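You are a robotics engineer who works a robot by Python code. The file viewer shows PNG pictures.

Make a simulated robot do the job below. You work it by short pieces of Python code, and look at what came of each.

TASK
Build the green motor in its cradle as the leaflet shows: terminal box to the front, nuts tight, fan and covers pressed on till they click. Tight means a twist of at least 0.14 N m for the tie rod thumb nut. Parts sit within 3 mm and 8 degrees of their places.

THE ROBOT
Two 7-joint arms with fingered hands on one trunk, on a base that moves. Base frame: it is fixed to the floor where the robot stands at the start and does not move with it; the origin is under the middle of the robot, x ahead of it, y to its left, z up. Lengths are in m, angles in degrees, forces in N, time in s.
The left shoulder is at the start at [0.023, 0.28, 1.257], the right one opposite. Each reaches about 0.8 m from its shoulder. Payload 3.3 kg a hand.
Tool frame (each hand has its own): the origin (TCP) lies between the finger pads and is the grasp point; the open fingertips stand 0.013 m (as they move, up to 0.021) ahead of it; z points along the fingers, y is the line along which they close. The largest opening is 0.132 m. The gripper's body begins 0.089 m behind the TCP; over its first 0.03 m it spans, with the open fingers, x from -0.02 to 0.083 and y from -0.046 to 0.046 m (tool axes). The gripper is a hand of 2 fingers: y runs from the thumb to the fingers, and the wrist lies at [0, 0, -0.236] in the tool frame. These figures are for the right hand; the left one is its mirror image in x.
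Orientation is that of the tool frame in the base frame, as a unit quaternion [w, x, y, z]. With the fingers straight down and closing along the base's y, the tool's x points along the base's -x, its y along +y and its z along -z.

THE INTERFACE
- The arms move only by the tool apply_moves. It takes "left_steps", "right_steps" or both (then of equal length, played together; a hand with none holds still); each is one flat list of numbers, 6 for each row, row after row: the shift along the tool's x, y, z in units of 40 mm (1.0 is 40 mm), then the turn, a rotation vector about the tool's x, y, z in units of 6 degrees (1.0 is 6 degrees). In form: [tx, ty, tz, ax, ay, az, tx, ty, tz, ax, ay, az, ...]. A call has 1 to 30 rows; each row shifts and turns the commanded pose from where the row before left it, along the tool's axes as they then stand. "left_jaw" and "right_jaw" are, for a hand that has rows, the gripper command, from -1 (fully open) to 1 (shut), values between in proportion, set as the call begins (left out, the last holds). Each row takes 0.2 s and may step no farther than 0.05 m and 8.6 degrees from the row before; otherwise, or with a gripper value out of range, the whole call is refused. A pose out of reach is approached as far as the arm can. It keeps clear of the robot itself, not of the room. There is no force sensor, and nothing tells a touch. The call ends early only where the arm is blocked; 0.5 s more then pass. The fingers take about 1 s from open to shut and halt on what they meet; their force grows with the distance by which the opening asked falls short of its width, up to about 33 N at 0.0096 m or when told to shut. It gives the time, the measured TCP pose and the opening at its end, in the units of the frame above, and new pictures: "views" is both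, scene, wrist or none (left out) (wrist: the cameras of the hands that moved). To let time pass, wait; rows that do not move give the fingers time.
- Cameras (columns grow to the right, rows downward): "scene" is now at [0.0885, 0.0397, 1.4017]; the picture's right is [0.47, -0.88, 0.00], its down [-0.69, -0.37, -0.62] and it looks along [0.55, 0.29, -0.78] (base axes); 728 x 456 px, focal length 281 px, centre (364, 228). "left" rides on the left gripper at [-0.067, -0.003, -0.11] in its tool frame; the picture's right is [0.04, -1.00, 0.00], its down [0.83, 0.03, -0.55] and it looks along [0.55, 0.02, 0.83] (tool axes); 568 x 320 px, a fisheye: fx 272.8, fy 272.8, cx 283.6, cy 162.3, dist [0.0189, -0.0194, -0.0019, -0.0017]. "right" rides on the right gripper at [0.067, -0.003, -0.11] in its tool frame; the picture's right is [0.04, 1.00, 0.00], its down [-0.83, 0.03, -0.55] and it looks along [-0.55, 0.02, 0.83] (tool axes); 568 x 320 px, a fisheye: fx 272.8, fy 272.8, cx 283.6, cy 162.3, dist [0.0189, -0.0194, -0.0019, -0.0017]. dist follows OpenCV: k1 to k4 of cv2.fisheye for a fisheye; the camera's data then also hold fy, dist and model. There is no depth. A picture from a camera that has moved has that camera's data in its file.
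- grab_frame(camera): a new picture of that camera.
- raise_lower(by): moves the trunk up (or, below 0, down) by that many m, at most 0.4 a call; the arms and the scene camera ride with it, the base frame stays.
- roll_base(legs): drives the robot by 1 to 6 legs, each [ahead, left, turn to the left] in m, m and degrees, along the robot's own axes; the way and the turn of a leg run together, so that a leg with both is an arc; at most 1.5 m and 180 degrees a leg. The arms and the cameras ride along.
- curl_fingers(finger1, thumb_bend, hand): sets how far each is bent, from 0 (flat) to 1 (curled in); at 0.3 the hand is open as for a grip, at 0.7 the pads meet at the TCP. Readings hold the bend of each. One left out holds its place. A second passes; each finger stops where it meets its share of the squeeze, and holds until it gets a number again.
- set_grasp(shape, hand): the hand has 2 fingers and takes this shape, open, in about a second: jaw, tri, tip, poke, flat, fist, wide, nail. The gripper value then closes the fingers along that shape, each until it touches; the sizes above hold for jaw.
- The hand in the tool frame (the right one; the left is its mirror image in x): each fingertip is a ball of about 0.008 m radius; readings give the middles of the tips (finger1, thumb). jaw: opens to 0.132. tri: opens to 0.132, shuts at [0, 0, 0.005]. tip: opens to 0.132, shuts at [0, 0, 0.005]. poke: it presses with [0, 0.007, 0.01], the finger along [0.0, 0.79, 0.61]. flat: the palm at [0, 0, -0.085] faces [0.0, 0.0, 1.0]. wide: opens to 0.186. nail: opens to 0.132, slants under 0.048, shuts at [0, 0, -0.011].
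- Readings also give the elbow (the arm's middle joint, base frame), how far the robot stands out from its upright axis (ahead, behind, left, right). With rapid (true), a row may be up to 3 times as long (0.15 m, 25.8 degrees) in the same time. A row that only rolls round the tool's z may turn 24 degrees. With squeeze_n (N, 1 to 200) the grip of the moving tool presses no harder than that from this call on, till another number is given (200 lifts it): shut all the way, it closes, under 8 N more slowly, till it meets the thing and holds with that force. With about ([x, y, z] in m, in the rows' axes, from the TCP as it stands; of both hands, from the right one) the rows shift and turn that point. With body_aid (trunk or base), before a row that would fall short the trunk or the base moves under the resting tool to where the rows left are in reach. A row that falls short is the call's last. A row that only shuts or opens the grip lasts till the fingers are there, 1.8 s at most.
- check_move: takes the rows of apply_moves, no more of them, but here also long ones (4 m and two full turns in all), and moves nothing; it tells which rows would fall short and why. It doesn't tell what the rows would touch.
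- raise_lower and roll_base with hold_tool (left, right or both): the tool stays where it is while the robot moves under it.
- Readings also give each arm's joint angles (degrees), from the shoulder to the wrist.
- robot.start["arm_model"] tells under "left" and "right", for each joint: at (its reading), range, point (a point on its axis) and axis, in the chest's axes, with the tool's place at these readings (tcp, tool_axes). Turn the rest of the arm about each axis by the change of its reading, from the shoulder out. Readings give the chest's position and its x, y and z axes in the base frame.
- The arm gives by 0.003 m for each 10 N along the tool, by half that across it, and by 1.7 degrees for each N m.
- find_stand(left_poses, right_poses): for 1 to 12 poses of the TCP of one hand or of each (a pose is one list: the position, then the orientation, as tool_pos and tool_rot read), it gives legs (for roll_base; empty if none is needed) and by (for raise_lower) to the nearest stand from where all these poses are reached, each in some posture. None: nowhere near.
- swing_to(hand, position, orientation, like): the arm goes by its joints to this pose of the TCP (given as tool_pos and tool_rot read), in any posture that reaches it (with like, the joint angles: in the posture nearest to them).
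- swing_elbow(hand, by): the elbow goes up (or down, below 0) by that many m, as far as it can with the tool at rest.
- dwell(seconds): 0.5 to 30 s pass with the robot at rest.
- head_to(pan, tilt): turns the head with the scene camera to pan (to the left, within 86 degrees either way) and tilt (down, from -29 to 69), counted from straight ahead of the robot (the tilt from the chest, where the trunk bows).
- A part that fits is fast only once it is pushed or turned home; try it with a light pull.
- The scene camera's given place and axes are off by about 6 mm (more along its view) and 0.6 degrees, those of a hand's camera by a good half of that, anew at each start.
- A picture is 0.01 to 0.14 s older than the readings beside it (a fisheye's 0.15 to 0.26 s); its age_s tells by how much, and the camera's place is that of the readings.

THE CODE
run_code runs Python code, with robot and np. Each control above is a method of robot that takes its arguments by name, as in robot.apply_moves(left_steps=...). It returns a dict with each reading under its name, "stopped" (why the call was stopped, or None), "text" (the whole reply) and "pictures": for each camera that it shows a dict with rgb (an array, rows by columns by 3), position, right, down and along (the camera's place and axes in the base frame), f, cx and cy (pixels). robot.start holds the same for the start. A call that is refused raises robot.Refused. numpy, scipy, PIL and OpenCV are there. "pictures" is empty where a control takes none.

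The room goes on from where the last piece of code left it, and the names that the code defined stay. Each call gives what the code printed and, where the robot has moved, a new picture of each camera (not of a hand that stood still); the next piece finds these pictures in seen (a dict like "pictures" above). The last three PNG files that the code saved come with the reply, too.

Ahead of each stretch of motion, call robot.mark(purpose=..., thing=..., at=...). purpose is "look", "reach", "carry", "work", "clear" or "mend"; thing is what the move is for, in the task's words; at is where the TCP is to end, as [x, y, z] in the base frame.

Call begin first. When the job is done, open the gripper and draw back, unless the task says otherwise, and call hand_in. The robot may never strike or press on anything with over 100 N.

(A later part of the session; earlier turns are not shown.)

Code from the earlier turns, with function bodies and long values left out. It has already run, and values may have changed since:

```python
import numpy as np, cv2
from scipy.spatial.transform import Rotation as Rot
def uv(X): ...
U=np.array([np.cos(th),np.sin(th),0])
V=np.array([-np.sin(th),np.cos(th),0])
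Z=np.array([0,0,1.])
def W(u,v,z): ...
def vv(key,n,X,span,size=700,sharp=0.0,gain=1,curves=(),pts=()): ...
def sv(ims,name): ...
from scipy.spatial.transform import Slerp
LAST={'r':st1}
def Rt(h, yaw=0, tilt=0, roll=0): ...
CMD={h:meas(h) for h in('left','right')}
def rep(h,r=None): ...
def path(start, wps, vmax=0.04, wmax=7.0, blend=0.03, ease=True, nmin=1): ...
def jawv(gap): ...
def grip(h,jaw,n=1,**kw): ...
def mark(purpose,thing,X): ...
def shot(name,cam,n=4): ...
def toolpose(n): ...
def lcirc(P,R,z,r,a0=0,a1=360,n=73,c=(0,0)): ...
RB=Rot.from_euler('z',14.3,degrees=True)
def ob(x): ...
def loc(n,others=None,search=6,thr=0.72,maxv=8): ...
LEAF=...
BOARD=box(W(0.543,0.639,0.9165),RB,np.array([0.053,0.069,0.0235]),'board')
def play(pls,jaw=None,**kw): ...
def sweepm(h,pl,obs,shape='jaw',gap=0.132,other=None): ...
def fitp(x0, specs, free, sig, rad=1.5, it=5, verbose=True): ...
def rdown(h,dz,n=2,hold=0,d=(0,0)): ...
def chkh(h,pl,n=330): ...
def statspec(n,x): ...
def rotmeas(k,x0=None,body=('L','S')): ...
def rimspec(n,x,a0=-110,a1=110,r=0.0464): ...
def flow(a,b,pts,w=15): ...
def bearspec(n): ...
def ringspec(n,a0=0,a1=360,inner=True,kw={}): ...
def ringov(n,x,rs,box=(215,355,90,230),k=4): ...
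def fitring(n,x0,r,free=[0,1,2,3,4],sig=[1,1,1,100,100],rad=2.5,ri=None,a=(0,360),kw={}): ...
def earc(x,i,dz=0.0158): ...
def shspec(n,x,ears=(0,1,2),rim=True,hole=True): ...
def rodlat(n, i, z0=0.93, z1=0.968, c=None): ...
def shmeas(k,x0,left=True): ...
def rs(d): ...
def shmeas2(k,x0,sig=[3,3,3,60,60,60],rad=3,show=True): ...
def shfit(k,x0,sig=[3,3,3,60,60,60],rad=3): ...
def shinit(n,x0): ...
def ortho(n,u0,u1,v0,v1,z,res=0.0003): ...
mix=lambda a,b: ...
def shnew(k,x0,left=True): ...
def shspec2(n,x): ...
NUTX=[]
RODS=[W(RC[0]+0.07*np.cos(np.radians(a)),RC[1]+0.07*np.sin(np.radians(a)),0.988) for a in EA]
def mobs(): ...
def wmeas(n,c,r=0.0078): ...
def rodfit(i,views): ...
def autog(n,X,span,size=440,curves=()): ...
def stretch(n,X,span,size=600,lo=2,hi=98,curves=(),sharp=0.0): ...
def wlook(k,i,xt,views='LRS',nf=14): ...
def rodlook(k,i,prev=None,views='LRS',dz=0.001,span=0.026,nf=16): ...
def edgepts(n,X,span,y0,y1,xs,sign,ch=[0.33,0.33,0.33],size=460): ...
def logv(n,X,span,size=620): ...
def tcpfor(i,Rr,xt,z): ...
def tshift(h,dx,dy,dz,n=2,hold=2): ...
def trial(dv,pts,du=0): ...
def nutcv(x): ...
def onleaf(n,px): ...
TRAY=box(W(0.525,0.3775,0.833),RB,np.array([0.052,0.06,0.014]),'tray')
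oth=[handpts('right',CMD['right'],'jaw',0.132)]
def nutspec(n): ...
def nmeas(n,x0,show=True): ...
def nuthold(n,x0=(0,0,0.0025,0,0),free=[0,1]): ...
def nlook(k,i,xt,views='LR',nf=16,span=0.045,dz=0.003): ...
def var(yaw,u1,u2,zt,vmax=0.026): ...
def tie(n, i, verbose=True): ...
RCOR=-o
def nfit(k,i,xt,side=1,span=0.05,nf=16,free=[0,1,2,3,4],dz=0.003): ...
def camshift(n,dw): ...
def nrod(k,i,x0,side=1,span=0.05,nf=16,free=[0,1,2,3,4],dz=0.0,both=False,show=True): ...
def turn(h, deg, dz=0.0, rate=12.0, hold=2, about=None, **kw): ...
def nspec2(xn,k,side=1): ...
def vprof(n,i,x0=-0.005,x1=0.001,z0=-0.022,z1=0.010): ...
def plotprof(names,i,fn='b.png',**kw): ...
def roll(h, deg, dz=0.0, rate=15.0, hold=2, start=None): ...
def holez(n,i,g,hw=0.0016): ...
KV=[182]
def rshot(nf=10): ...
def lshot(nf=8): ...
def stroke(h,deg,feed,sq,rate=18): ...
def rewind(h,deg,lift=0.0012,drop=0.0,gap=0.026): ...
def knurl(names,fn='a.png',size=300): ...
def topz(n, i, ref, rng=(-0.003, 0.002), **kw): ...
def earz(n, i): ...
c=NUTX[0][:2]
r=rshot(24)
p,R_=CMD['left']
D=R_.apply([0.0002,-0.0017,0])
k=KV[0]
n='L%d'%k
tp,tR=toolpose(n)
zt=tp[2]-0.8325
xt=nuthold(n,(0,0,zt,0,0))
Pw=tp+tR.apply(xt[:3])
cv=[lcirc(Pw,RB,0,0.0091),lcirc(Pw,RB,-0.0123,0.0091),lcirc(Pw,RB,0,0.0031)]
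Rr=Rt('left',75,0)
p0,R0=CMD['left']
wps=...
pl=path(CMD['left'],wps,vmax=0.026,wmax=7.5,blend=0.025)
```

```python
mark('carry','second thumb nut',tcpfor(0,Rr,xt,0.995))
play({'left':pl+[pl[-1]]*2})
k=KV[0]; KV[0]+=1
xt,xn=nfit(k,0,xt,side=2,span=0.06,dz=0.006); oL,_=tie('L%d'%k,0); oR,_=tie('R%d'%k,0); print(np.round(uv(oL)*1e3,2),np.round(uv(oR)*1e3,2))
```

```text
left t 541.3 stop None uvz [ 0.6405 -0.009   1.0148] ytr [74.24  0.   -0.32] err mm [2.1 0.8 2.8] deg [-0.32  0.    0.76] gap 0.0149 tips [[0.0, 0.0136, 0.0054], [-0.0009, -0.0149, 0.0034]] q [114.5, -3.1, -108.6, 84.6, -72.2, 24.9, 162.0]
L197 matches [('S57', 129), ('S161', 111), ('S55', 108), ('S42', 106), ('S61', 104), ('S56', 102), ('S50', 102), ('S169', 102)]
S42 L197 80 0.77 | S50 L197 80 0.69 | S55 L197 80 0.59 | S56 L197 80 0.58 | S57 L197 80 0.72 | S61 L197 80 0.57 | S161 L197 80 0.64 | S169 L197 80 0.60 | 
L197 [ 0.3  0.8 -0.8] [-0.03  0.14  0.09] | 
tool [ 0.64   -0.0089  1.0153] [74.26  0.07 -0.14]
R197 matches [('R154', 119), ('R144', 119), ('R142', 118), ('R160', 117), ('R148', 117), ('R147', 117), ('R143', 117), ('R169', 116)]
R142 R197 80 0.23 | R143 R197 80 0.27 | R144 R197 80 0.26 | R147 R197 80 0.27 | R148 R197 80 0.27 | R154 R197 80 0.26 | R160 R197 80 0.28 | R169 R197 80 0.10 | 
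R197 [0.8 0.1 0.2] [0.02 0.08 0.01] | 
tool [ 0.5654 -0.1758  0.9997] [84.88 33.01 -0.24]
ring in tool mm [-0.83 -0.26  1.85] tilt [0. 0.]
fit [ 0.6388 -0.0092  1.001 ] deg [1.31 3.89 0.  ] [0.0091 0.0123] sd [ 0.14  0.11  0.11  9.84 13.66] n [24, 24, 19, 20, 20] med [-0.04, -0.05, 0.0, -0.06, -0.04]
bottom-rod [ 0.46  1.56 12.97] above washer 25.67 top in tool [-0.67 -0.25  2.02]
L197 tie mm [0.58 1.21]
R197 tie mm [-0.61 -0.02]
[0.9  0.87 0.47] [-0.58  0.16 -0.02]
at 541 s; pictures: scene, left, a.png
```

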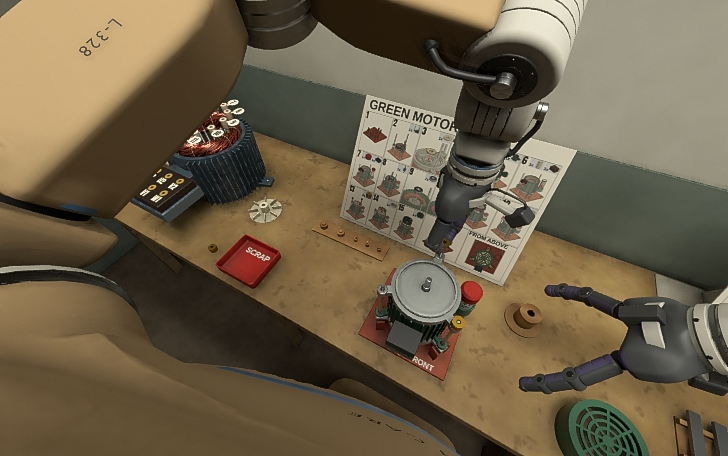

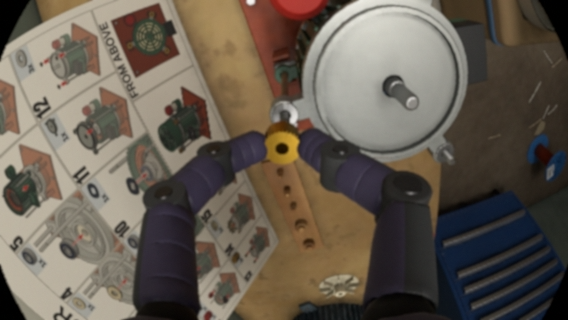

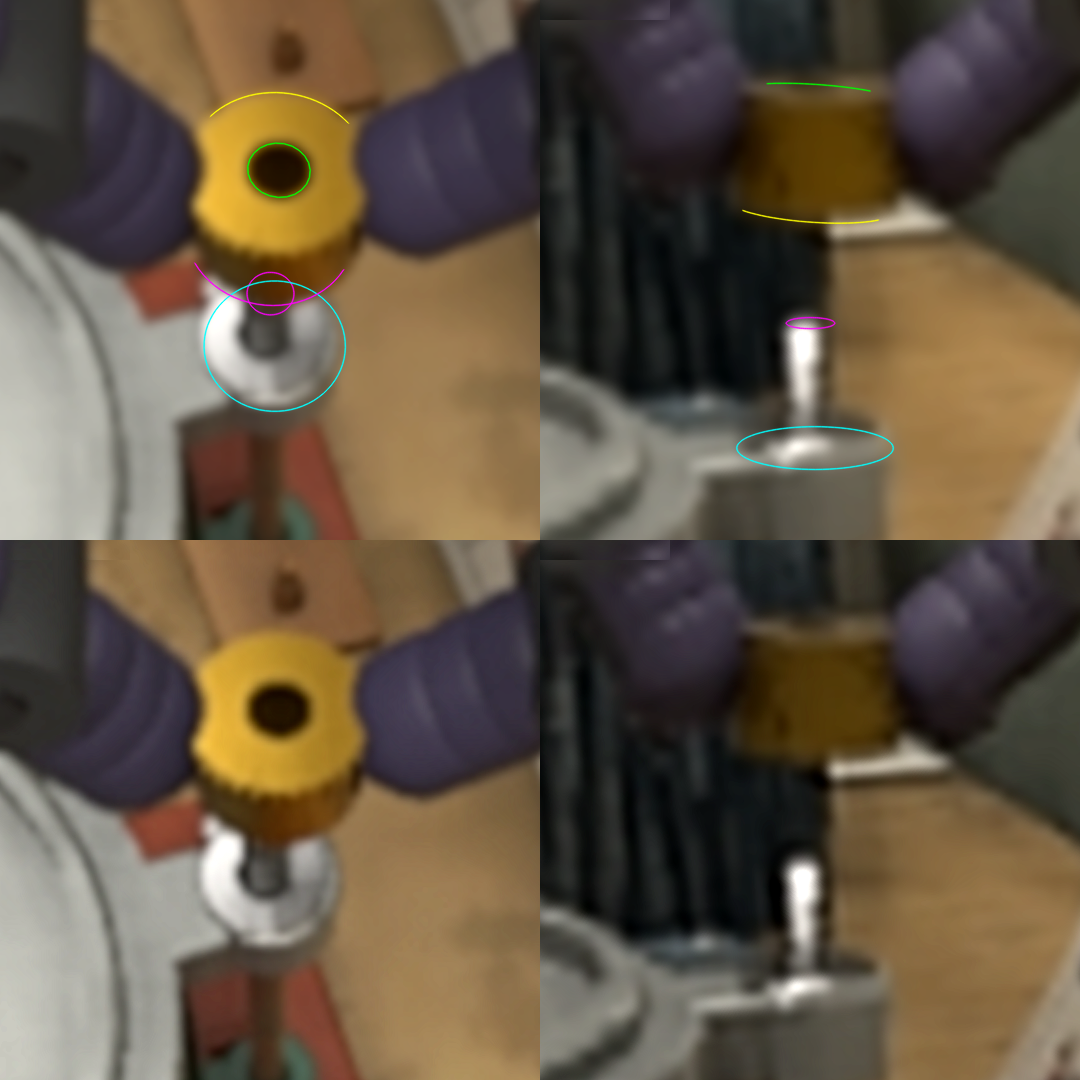

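```python
RODS[0]=RODS[0]+W(-0.00055,0.0005,0)
p,R_=CMD['left']; Q=Rot.from_rotvec(V*np.radians(-3.2))*Rot.from_rotvec(U*np.radians(-0.8)); cb=p-Z*0.0143
p1=cb+Q.apply(p-cb)+W(-0.0010,-0.0010,0); R1=Q*R_
Rm=Slerp([0,1],Rot.concatenate([R_,R1]))(0.6)
play({'left':[(p+(p1-p)*0.6-Z*0.003,Rm),(p1-Z*0.007,R1),(p1-Z*0.010,R1),(p1-Z*0.011,R1),(p1-Z*0.011,R1),(p1-Z*0.011,R1)]})
def nfit2(k,i,xn,side=2,span=0.05,nf=16,dz=0.003):
    L='L%d'%k; Rn_='R%d'%k; shot(L,'left',nf); loc(L); shot(Rn_,'right',nf); loc(Rn_,others=['R157','R144','R166','R169']); camshift(Rn_,RCOR); tp,tR=toolpose(L)
    top=tp+tR.apply(xt[:3]); x0=xn.copy(); x0[:3]=uv(top-ob(xn)[1].apply([0,0,0.0123]))
    sp=nspec2(x0,k,side); x=fitp(x0,sp,[0,1,2,3,4],[2,2,2,60,60],rad=1.8); top=tR.inv().apply(ob(x)[0]+ob(x)[1].apply([0,0,x[7]])-tp)
    print('bottom-rod',np.round((x[:3]-uv(RODS[i]))*1e3,2),'above washer %.2f'%((x[2]-0.9753)*1e3),'top in tool',np.round(top*1e3,2))
    Xc=RODS[i]+Z*dz; ref=[lcirc(RODS[i],RB,0,0.0027),lcirc(RODS[i],RB,-0.0127,0.0078)]
    sv([np.vstack([np.hstack([stretch(m,Xc,span,540,1,99.5,curves=ref+[s[1](x) for s in sp if s[0]==m]) for m in(L,Rn_)]),np.hstack([stretch(m,Xc,span,540,1,99.5,sharp=0.8) for m in(L,Rn_)])])],'a.png')
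    return np.r_[top,0,0],x
k=KV[0]; KV[0]+=1; xn[3:5]=0.01
xt,xn=nfit2(k,0,xn)
```

```text
left t 542.6 stop None uvz [ 0.6366 -0.011   1.0028] ytr [74.32 -0.12 -3.57] err mm [-0.  -0.4  1.8] deg [-0.27 -0.21  0.65] gap 0.0149 tips [[0.0, 0.0136, 0.0054], [-0.0009, -0.0149, 0.0034]] q [113.1, -1.4, -107.4, 90.6, -70.8, 18.5, 166.6]
L198 matches [('S57', 119), ('L197', 100), ('S55', 96), ('S161', 96), ('S50', 93), ('S42', 91), ('S77', 90), ('S56', 89)]
S42 L198 80 0.61 | S50 L198 80 0.74 | S55 L198 80 0.57 | S56 L198 80 0.56 | S57 L198 80 0.69 | S77 L198 80 0.53 | S161 L198 80 0.58 | L197 L198 80 0.36 | 
L198 [0.8 1.3 0.1] [-0.04  0.09  0.12] | 
tool [ 0.6364 -0.0099  1.0035] [74.21 -0.06 -3.44]
R198 matches [('R157', 119), ('R144', 119), ('R169', 115), ('R166', 115)]
R157 R198 80 0.25 | R144 R198 80 0.27 | R166 R198 80 0.11 | R169 R198 80 0.10 | 
R198 [0.6 0.1 0.2] [0.02 0.08 0.04] | 
tool [ 0.5656 -0.1758  0.9997] [84.86 33.02 -0.26]
fit [ 0.6363 -0.0109  0.9901] deg [ 1.47 -1.91  0.  ] [0.0091 0.0123] sd [ 0.19  0.11  0.11 11.11 18.12] n [24, 24, 22, 24, 20] med [-0.09, -0.3, -0.27, 0.03, 0.04]
bottom-rod [-1.42 -0.56  2.07] above washer 14.77 top in tool [-1.33 -0.19  1.15]
at 543 s; pictures: scene, left, a.png
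```

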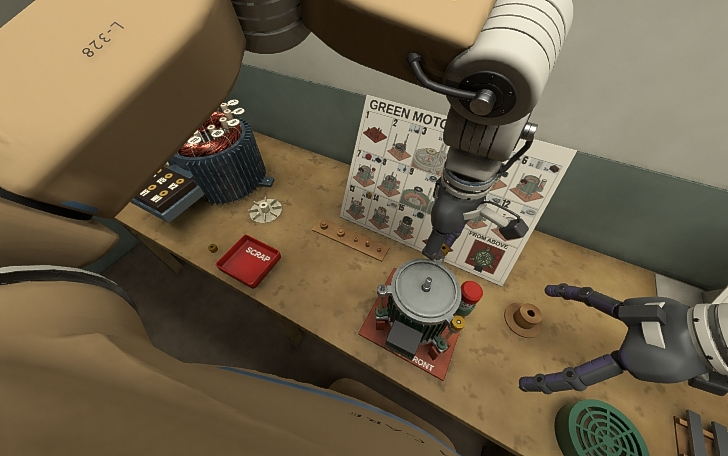

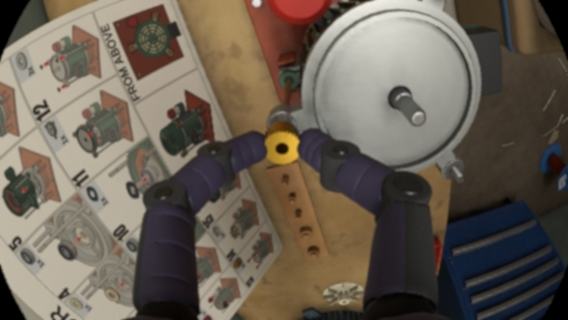

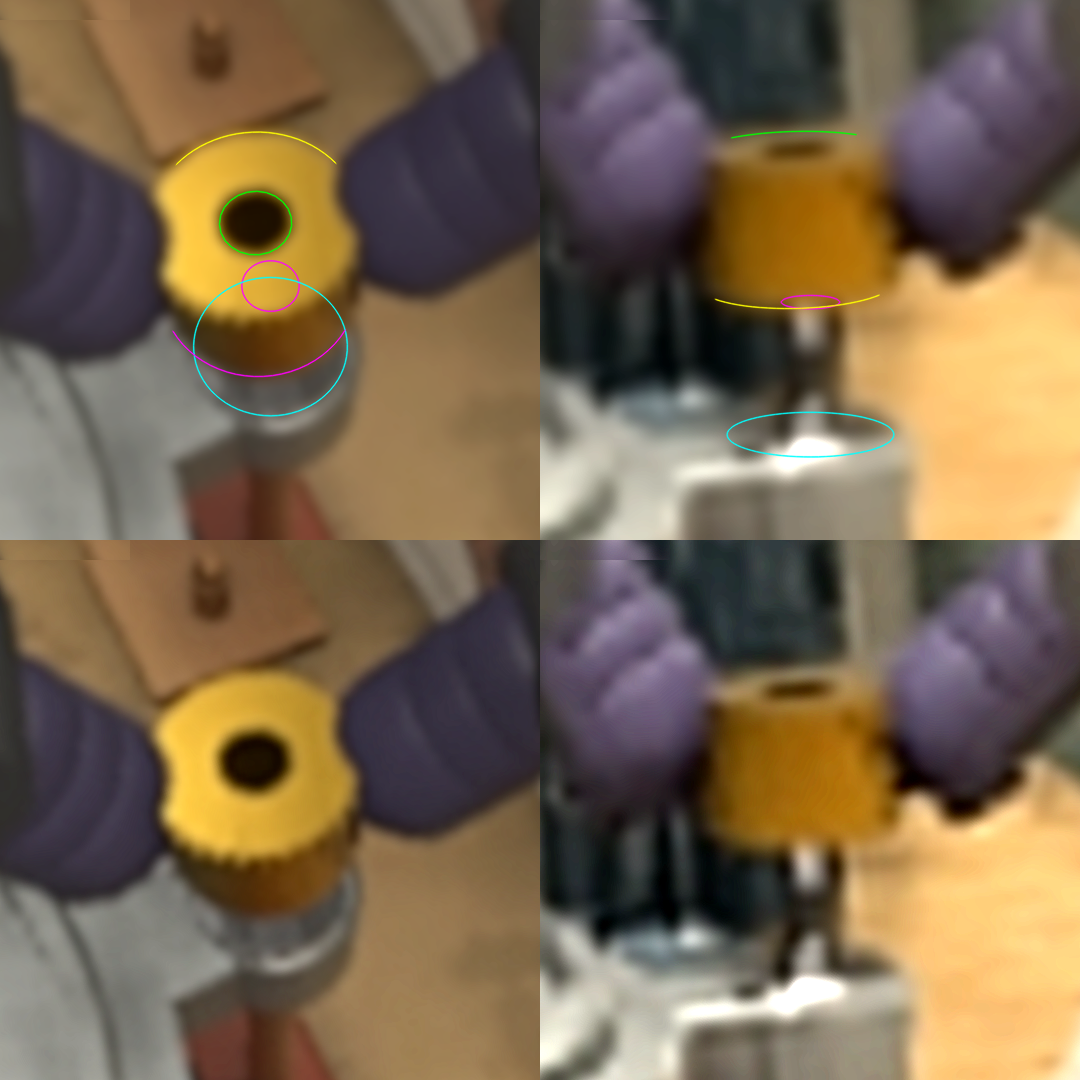

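```python
p,R_=CMD['left']; Q=Rot.from_rotvec(V*np.radians(1.6))*Rot.from_rotvec(U*np.radians(-0.4)); cb=p-Z*0.0138
p1=cb+Q.apply(p-cb)+W(0.0010,0.0005,-0.001); R1=Q*R_
play({'left':[(p1,R1)]*4})
k=KV[0]; KV[0]+=1; xn[3:5]=[0.02,0.0]
xt,xn=nfit2(k,0,xn)
```

```text
left t 543.5 stop None uvz [ 0.6372 -0.0108  1.0013] ytr [74.23 -0.62 -2.11] err mm [-0.9 -0.8  1.3] deg [-0.25  0.1   0.77] gap 0.0149 tips [[0.0, 0.0136, 0.0054], [-0.0009, -0.0149, 0.0034]] q [112.7, -1.6, -107.9, 88.2, -70.7, 20.4, 164.6]
L199 matches [('S55', 129), ('S57', 123), ('S161', 121), ('S77', 120), ('S56', 120), ('S191', 117), ('S58', 116), ('S42', 116)]
S42 L199 80 0.74 | S55 L199 80 0.67 | S56 L199 80 0.69 | S57 L199 80 0.77 | S58 L199 80 0.71 | S77 L199 80 0.61 | S161 L199 80 0.68 | S191 L199 80 0.71 | 
L199 [ 0.4  1.  -0.4] [-0.    0.18  0.09] | 
tool [ 0.6374 -0.0105  1.0022] [74.21 -0.65 -1.93]
R199 matches [('R144', 119), ('R169', 117), ('R157', 117), ('R166', 116)]
R157 R199 80 0.21 | R144 R199 80 0.24 | R166 R199 80 0.09 | R169 R199 80 0.09 | 
R199 [0.5 0.1 0.2] [0.03 0.1  0.03] | 
tool [ 0.5656 -0.1758  0.9997] [84.88 33.01 -0.26]
fit [ 0.6375 -0.0117  0.989 ] deg [ 0.75 -4.57  0.  ] [0.0091 0.0123] sd [ 0.17  0.13  0.11 10.99 17.42] n [24, 22, 23, 22, 15] med [-0.12, -0.08, -0.12, 0.03, -0.04]
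bottom-rod [-0.24 -1.45  0.98] above washer 13.68 top in tool [-1.55 -0.47  0.97]
at 544 s; pictures: scene, a.png
```

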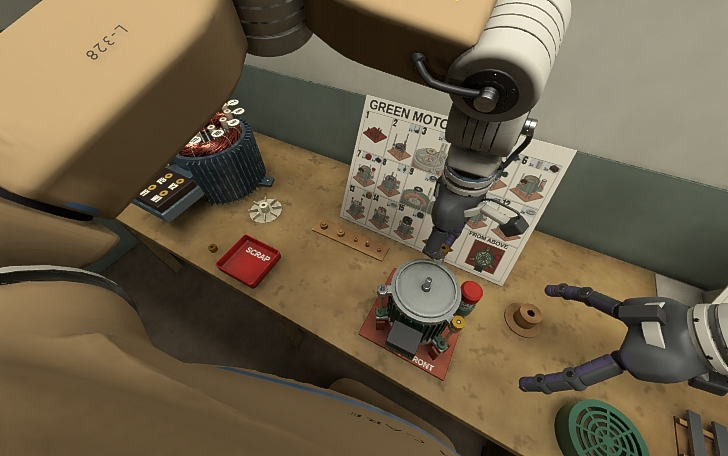

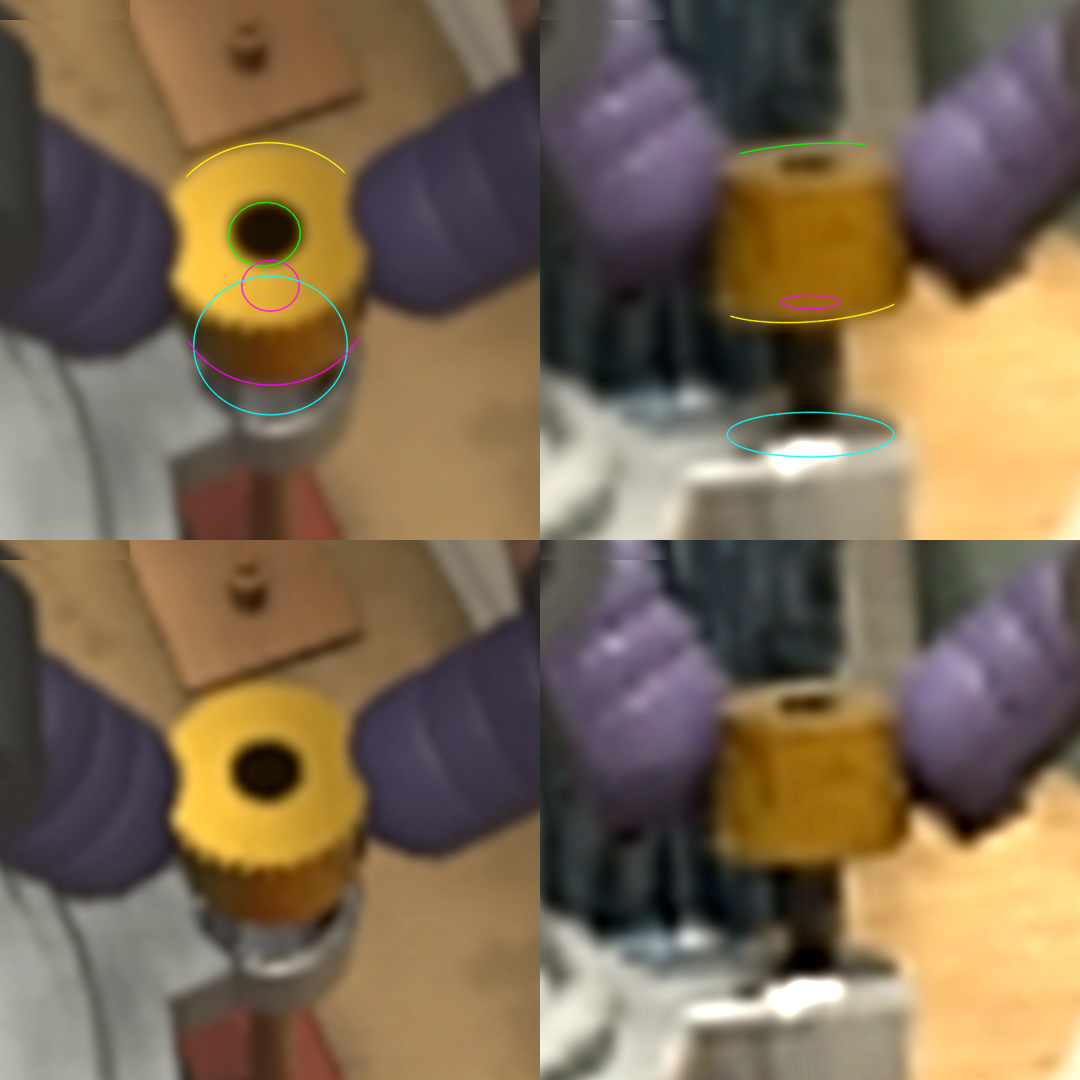

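```python
rdown('left',0.0002,n=1,hold=2,d=(0.0003,0.0014))
k=KV[0]; KV[0]+=1; xn[3:5]=[0.01,-0.03]
xt,xn=nfit2(k,0,xn)
```

```text
left t 544.2 stop None uvz [ 0.6367 -0.0102  1.0013] ytr [74.23 -0.62 -2.11] err mm [-1.6 -1.6  1.5] deg [-0.25  0.1   0.77] gap 0.0149 tips [[0.0, 0.0136, 0.0054], [-0.0009, -0.0149, 0.0034]] q [112.6, -1.3, -107.9, 88.5, -70.7, 20.3, 164.6]
L200 matches [('S57', 132), ('S55', 127), ('S169', 126), ('S56', 125), ('S161', 125), ('S117', 125), ('S61', 122), ('S77', 121)]
S55 L200 80 0.62 | S56 L200 80 0.64 | S57 L200 80 0.75 | S61 L200 80 0.64 | S77 L200 80 0.61 | S117 L200 80 0.69 | S161 L200 80 0.65 | S169 L200 80 0.65 | 
L200 [ 0.1  1.7 -0. ] [0.04 0.18 0.04] | 
tool [ 0.638  -0.0089  1.0022] [74.24 -0.69 -1.93]
R200 matches [('R144', 119), ('R157', 117), ('R169', 116), ('R166', 115)]
R157 R200 80 0.22 | R144 R200 80 0.21 | R166 R200 80 0.09 | R169 R200 80 0.09 | 
R200 [0.7 0.  0.1] [0.01 0.09 0.02] | 
tool [ 0.5656 -0.1759  0.9997] [84.88 33.03 -0.25]
fit [ 0.638  -0.0098  0.9886] deg [ 1.41 -2.72  0.  ] [0.0091 0.0123] sd [ 0.16  0.13  0.11 11.9  16.44] n [23, 24, 23, 23, 19] med [-0.09, -0.16, -0.13, 0.08, 0.13]
bottom-rod [0.29 0.46 0.55] above washer 13.25 top in tool [-1.31 -0.25  1.38]
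at 544 s; pictures: scene, a.png
```

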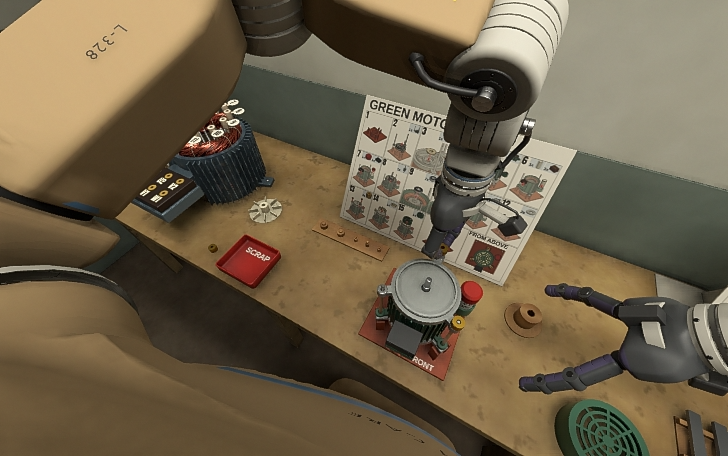

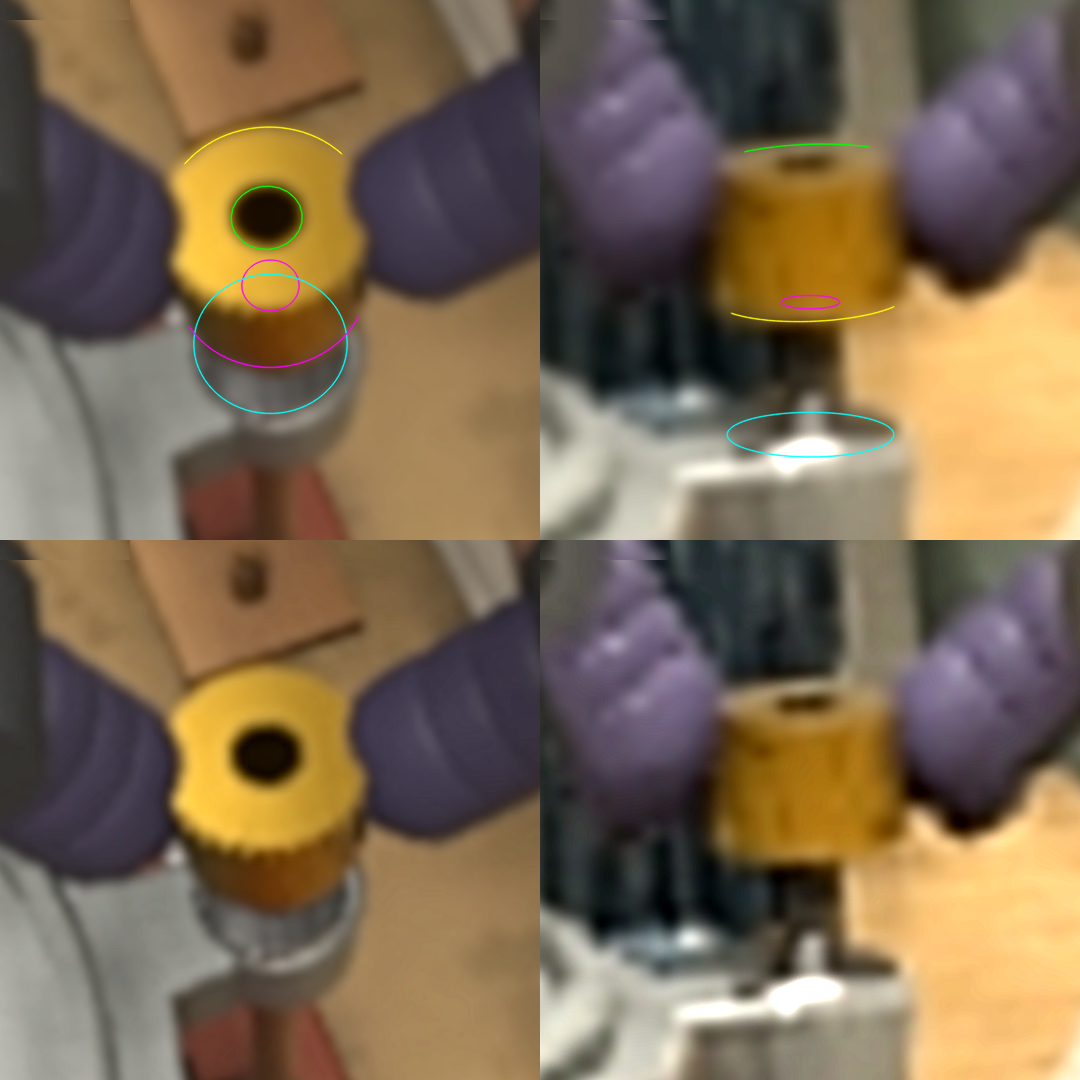

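```python
rdown('left',0.004,n=4,hold=2)
k=KV[0]; KV[0]+=1
xt,xn=nfit2(k,0,xn,dz=0.0)
```

```text
left t 545.6 stop None uvz [ 0.6377 -0.0092  0.9964] ytr [74.23 -0.62 -2.11] err mm [-0.7 -0.6  0.6] deg [-0.25  0.1   0.77] gap 0.0149 tips [[0.0, 0.0136, 0.0054], [-0.0009, -0.0149, 0.0034]] q [112.1, -1.4, -108.1, 88.4, -70.5, 19.7, 164.6]
L201 matches [('S57', 109), ('L199', 99), ('L197', 98), ('L200', 97), ('L198', 90), ('R128', 70), ('S55', 68), ('R127', 67)]
S55 L201 68 0.69 | S57 L201 80 0.69 | R127 L201 67 0.58 | R128 L201 70 0.55 | L197 L201 80 0.30 | L198 L201 80 0.28 | L199 L201 80 0.26 | L200 L201 80 0.28 | 
L201 [-0.3  1.2 -0.9] [-0.04  0.17  0.09] | 
tool [ 0.6383 -0.0091  0.9977] [74.24 -0.64 -1.92]
R201 matches [('R144', 120), ('R157', 117), ('R169', 116), ('R166', 115)]
R157 R201 80 0.22 | R144 R201 80 0.23 | R166 R201 80 0.08 | R169 R201 80 0.08 | 
R201 [0.7 0.1 0.2] [0.02 0.1  0.02] | 
tool [ 0.5655 -0.1758  0.9997] [84.89 33.02 -0.26]
fit [ 0.6384 -0.0101  0.9846] deg [ 1.97 -3.5   0.  ] [0.0091 0.0123] sd [ 0.14  0.11  0.12 11.16 14.72] n [24, 24, 21, 20, 11] med [-0.2, -0.1, -0.2, -0.05, 0.04]
bottom-rod [ 0.62  0.22 -3.44] above washer 9.26 top in tool [-1.57 -0.32  0.92]
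at 546 s; pictures: scene, left, a.png
```

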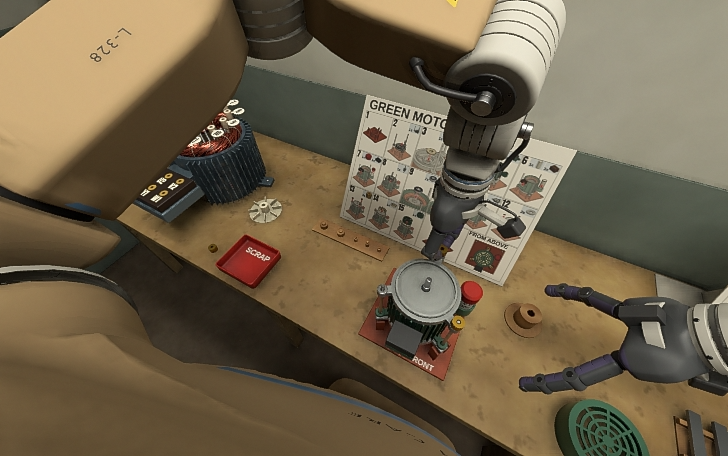

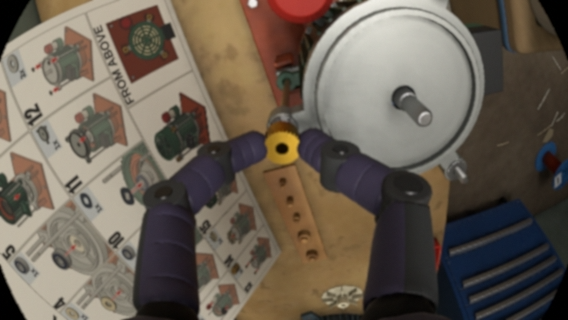

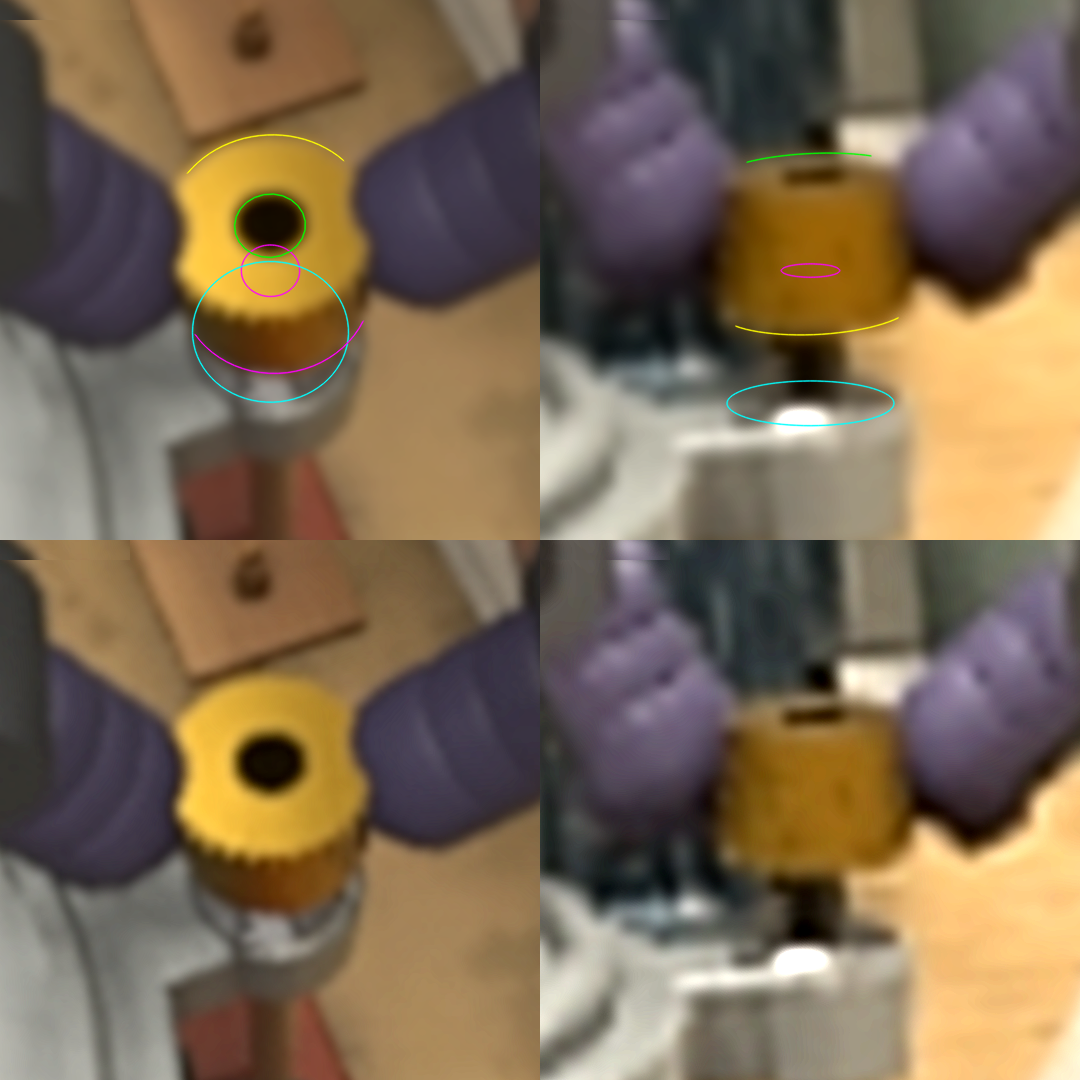

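```python
p,R_=CMD['left']; R1=Rt('left',75,0); cb=p+R_.apply([-0.0013,-0.0003,0.010]); Q=R1*R_.inv()
p1=cb+Q.apply(p-cb)+W(-0.0002,0,0); Rm=Slerp([0,1],Rot.concatenate([R_,R1]))(0.5)
play({'left':[((p+p1)/2-Z*0.0014,Rm),(p1-Z*0.003,R1),(p1-Z*0.0044,R1),(p1-Z*0.0047,R1),(p1-Z*0.0047,R1)]})
k=KV[0]; KV[0]+=1; xn[3:5]=0
xt,xn=nfit2(k,0,xn,dz=0.0)
try:
    r=robot.check_move(left_steps=[0,0,0,0,0,3.0]*5,about=[-0.0013,-0.0003,0.0]); print(r['text'][:300])
except Exception as e: print('refused',e)
```

```text
left t 546.6 stop None uvz [ 0.6384 -0.0098  0.9931] ytr [74.73 -0.24 -0.57] err mm [-0.1 -0.9  2. ] deg [-0.57 -0.24  0.27] gap 0.0144 tips [[0.0, 0.0136, 0.0054], [-0.0009, -0.0149, 0.0034]] q [111.5, -3.1, -109.0, 85.3, -71.2, 21.6, 163.3]
L202 matches [('L199', 97), ('L197', 94), ('L200', 92), ('L198', 91), ('L201', 87), ('S57', 84), ('R130', 63), ('R73', 54)]
S57 L202 80 0.67 | R73 L202 54 0.55 | R130 L202 63 0.49 | L197 L202 80 0.35 | L198 L202 80 0.23 | L199 L202 80 0.33 | L200 L202 80 0.34 | L201 L202 80 0.31 | 
L202 [ 0.3  0.8 -0.3] [-0.15  0.17  0.22] | 
tool [ 0.6379 -0.0094  0.9934] [74.65  0.04 -0.29]
R202 matches [('R144', 117), ('R157', 116), ('R169', 115), ('R166', 115)]
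R157 R202 80 0.26 | R144 R202 80 0.28 | R166 R202 80 0.14 | R169 R202 80 0.10 | 
R202 [ 0.5 -0.1  0.1] [ 0.02  0.15 -0.02] | 
tool [ 0.5656 -0.1759  0.9997] [84.87 33.02 -0.25]
fit [ 0.6372 -0.0104  0.9802] deg [2.46 1.11 0.  ] [0.0091 0.0123] sd [ 0.2   0.12  0.11 10.21 17.53] n [24, 24, 15, 24, 14] med [-0.22, 0.0, -0.21, -0.07, -0.05]
bottom-rod [-0.56 -0.13 -7.8 ] above washer 4.90 top in tool [-1.65 -0.04  0.87]
every row is in reach
left fingertips at the last pose, as now bent (base frame): [[0.622, 0.132, 0.987], [0.623, 0.161, 0.988]]
at 547 s; pictures: scene, left, a.png
```

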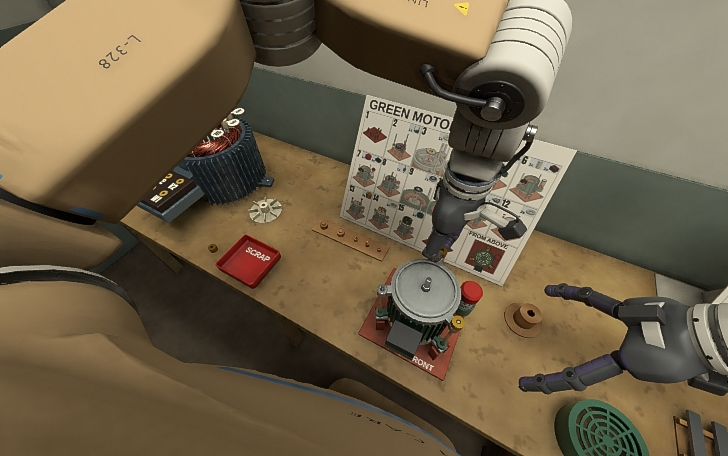

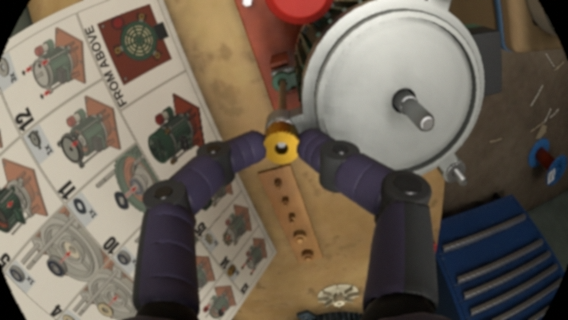

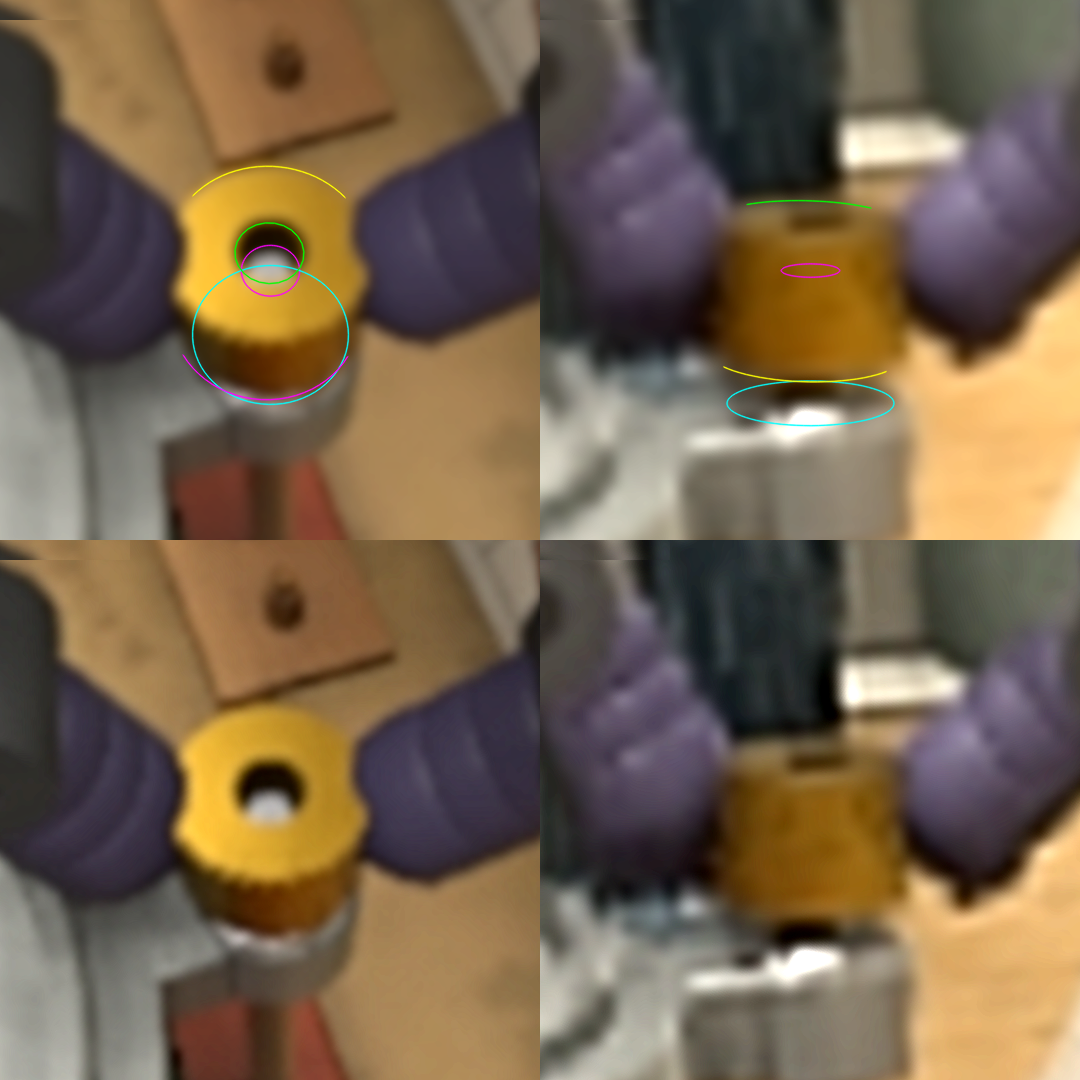

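```python
def rollabout(h,deg,feed,a,rate=18,hold=1,**kw):
    e=7.0; n=int(np.ceil((deg-2*e)/rate)); st=[e]+[(deg-2*e)/n]*n+[e]; S=[]
    for k_,s in enumerate(st): S+=[0,0,(feed*0.6 if k_==0 else feed*0.4 if k_==len(st)-1 else 0)/0.04,0,0,s/6]
    S+=[0]*6*hold
    r=robot.apply_moves(**{h+'_steps':[float(x) for x in S]},about=[float(x) for x in a],**kw); LAST['r']=r
    p,R_=CMD[h]; R2=R_*Rot.from_euler('z',deg,degrees=True); CMD[h]=(p+R_.apply(a)-R2.apply(a)+R_.apply([0,0,feed]),R2); rep(h); return r
RN0=rshot(12); KV[0]+=1
mark('work','second thumb nut',RODS[0]+Z*0.002)
aoff=np.array([-0.0013,-0.0001,0.0])
try: rollabout('left',328,0.0009,aoff,squeeze_n=7)
except robot.Refused as e: print('refused',e)
a=lshot(8); r=rshot(12); KV[0]+=1
print('hole z',holez(RN0,0,0.0045)*1e3,holez(r,0,0.0036)*1e3)
sv([knurl([a],size=500),stretch(RN0,RODS[0]-Z*0.004,0.05,500,1,99.5,sharp=0.8),stretch(r,RODS[0]-Z*0.004,0.05,500,1,99.5,sharp=0.8)],'a.png')
```

```text
left t 551.0 stop None uvz [ 0.6374 -0.011   0.9917] ytr [106.62   0.     0.  ] err mm [-0.3 -2.2  1.5] deg [0.   0.   0.38] gap 0.013 tips [[0.0, 0.0136, 0.0054], [0.0003, -0.0136, 0.0044]] q [125.2, -9.2, -130.2, 90.5, -43.4, 33.3, -151.9]
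hole z 4.622462767495582 4.263335100008557
at 551 s; pictures: scene, left, a.png
```

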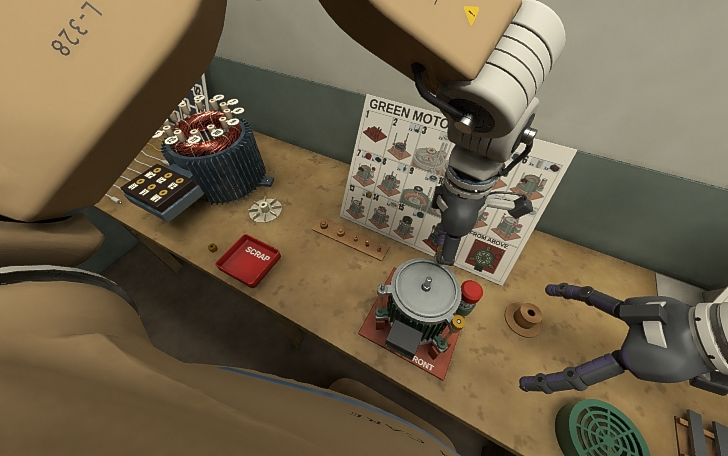

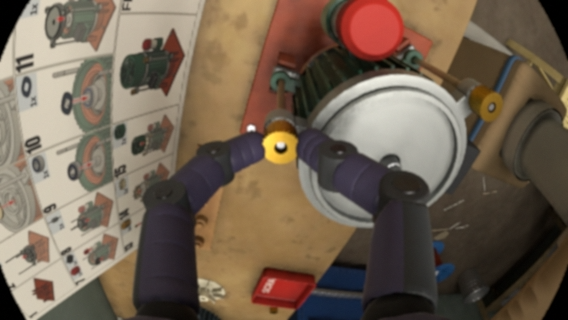

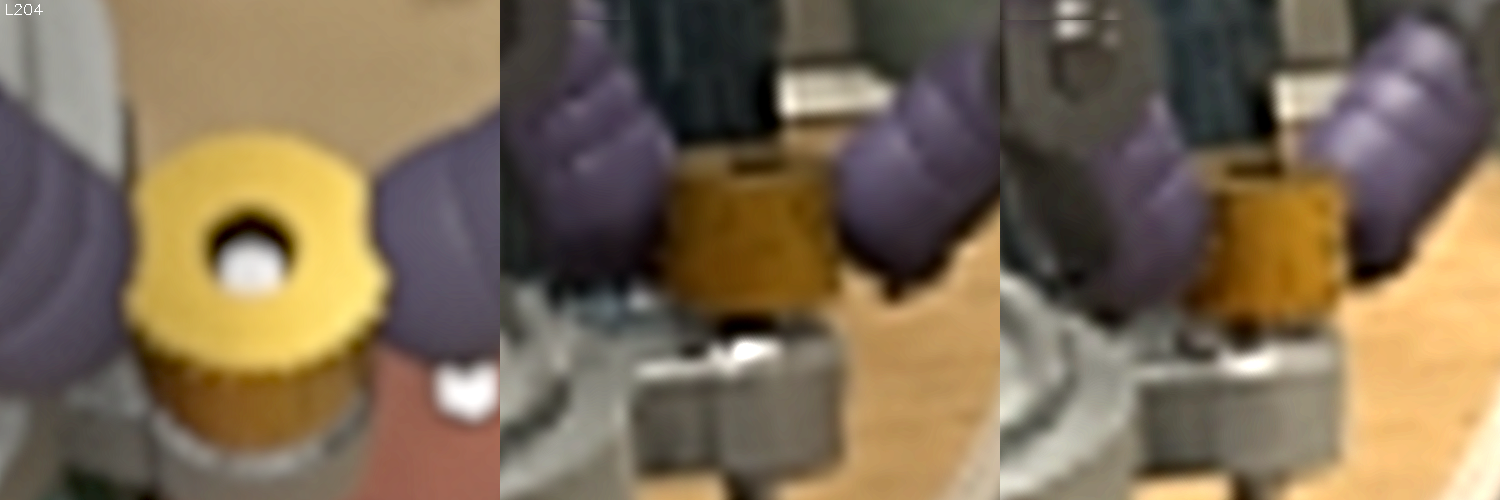

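```python
def rewind2(h,deg,zend,shift=(0,0),lift=0.0015,gap=0.026):
    p,R_=CMD[h]; play({h:[(p+Z*lift*0.4,R_)]},{h:jawv(gap)},squeeze_n=10)
    D=R_.apply([shift[0],shift[1],0]); D[2]=0
    pl=roll(h,-deg,0,rate=22.8,hold=0,start=(p+D+Z*lift,R_)); e=pl[-1]; pl[-1]=(e[0]-Z*lift*0.3,e[1]); pl+=[(np.r_[e[0][:2],zend],e[1])]; play({h:pl})
def ncen(n,zt=None):
    tp,tR=toolpose(n); return nuthold(n,(0,0,zt,0,0))
print(CMD['left'][0][2])
rewind2('left',328,0.9897,shift=(-0.0012,-0.0001))
k=KV[0]; KV[0]+=1; play({'left':[CMD['left']]})
xn[2]-=0.0009; xn[3:5]=0
top,xn=nrod(k,0,xn,side=2,free=[0,1,2])
```

```text
0.9901838622954818
left t 552.0 stop None uvz [ 0.6374 -0.0113  0.9913] ytr [106.47  -0.21   0.14] err mm [-0.3 -2.5  0.5] deg [ 0.14 -0.21  0.53] gap 0.0274 tips [[0.0002, 0.0212, 0.0057], [0.0003, -0.0218, 0.0036]] q [125.2, -8.9, -130.0, 90.9, -43.2, 32.9, -151.8]
left t 555.8 stop None uvz [ 0.6386 -0.0125  0.9932] ytr [74.81 -0.08  0.24] err mm [ 0.6 -2.6  3.5] deg [ 0.24 -0.08  0.19] gap 0.0256 tips [[0.0002, 0.0212, 0.0057], [0.0003, -0.0211, 0.0044]] q [112.0, -3.9, -109.8, 83.9, -70.9, 23.3, 162.7]
left t 556.1 stop None uvz [ 0.6388 -0.0126  0.993 ] ytr [74.81 -0.08  0.24] err mm [ 0.8 -2.6  3.3] deg [ 0.24 -0.08  0.19] gap 0.0262 tips [[0.0002, 0.0212, 0.0057], [0.0001, -0.0203, 0.0036]] q [111.9, -3.9, -109.8, 83.9, -70.9, 23.3, 162.7]
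L205 matches [('S57', 127), ('L202', 100), ('L199', 99), ('L197', 94), ('L201', 88), ('L200', 88), ('L198', 87), ('R128', 78)]
S57 L205 80 0.78 | R128 L205 78 0.58 | L197 L205 80 0.35 | L198 L205 80 0.36 | L199 L205 80 0.31 | L200 L205 80 0.31 | L201 L205 80 0.23 | L202 L205 80 0.30 | 
L205 [1.  1.1 0.5] [-0.11  0.08  0.13] | 
tool [ 0.6381 -0.0109  0.9931] [74.72  0.01  0.36]
R205 matches [('R154', 118), ('R144', 118), ('R141', 117), ('R160', 116), ('R146', 116), ('R140', 116), ('R169', 115), ('R167', 115)]
R140 R205 80 0.27 | R141 R205 80 0.29 | R144 R205 80 0.26 | R146 R205 80 0.28 | R154 R205 80 0.25 | R160 R205 80 0.26 | R167 R205 80 0.13 | R169 R205 80 0.11 | 
R205 [0.8 0.1 0.1] [ 0.02  0.13 -0.05] | 
tool [ 0.5654 -0.1759  0.9998] [84.88 33.02 -0.23]
fit [ 0.6375 -0.0111  0.9794] deg [0. 0. 0.] [0.0091 0.0123] sd [0.08 0.1  0.13] n [24, 23, 19, 24, 11] med [-0.16, -0.0, -0.69, 0.18, 0.22]
bottom-rod [-0.28 -0.81 -8.58] above washer 4.12 top in tool [-0.37 -0.56  1.38]
at 556 s; pictures: scene, left, a.png
```

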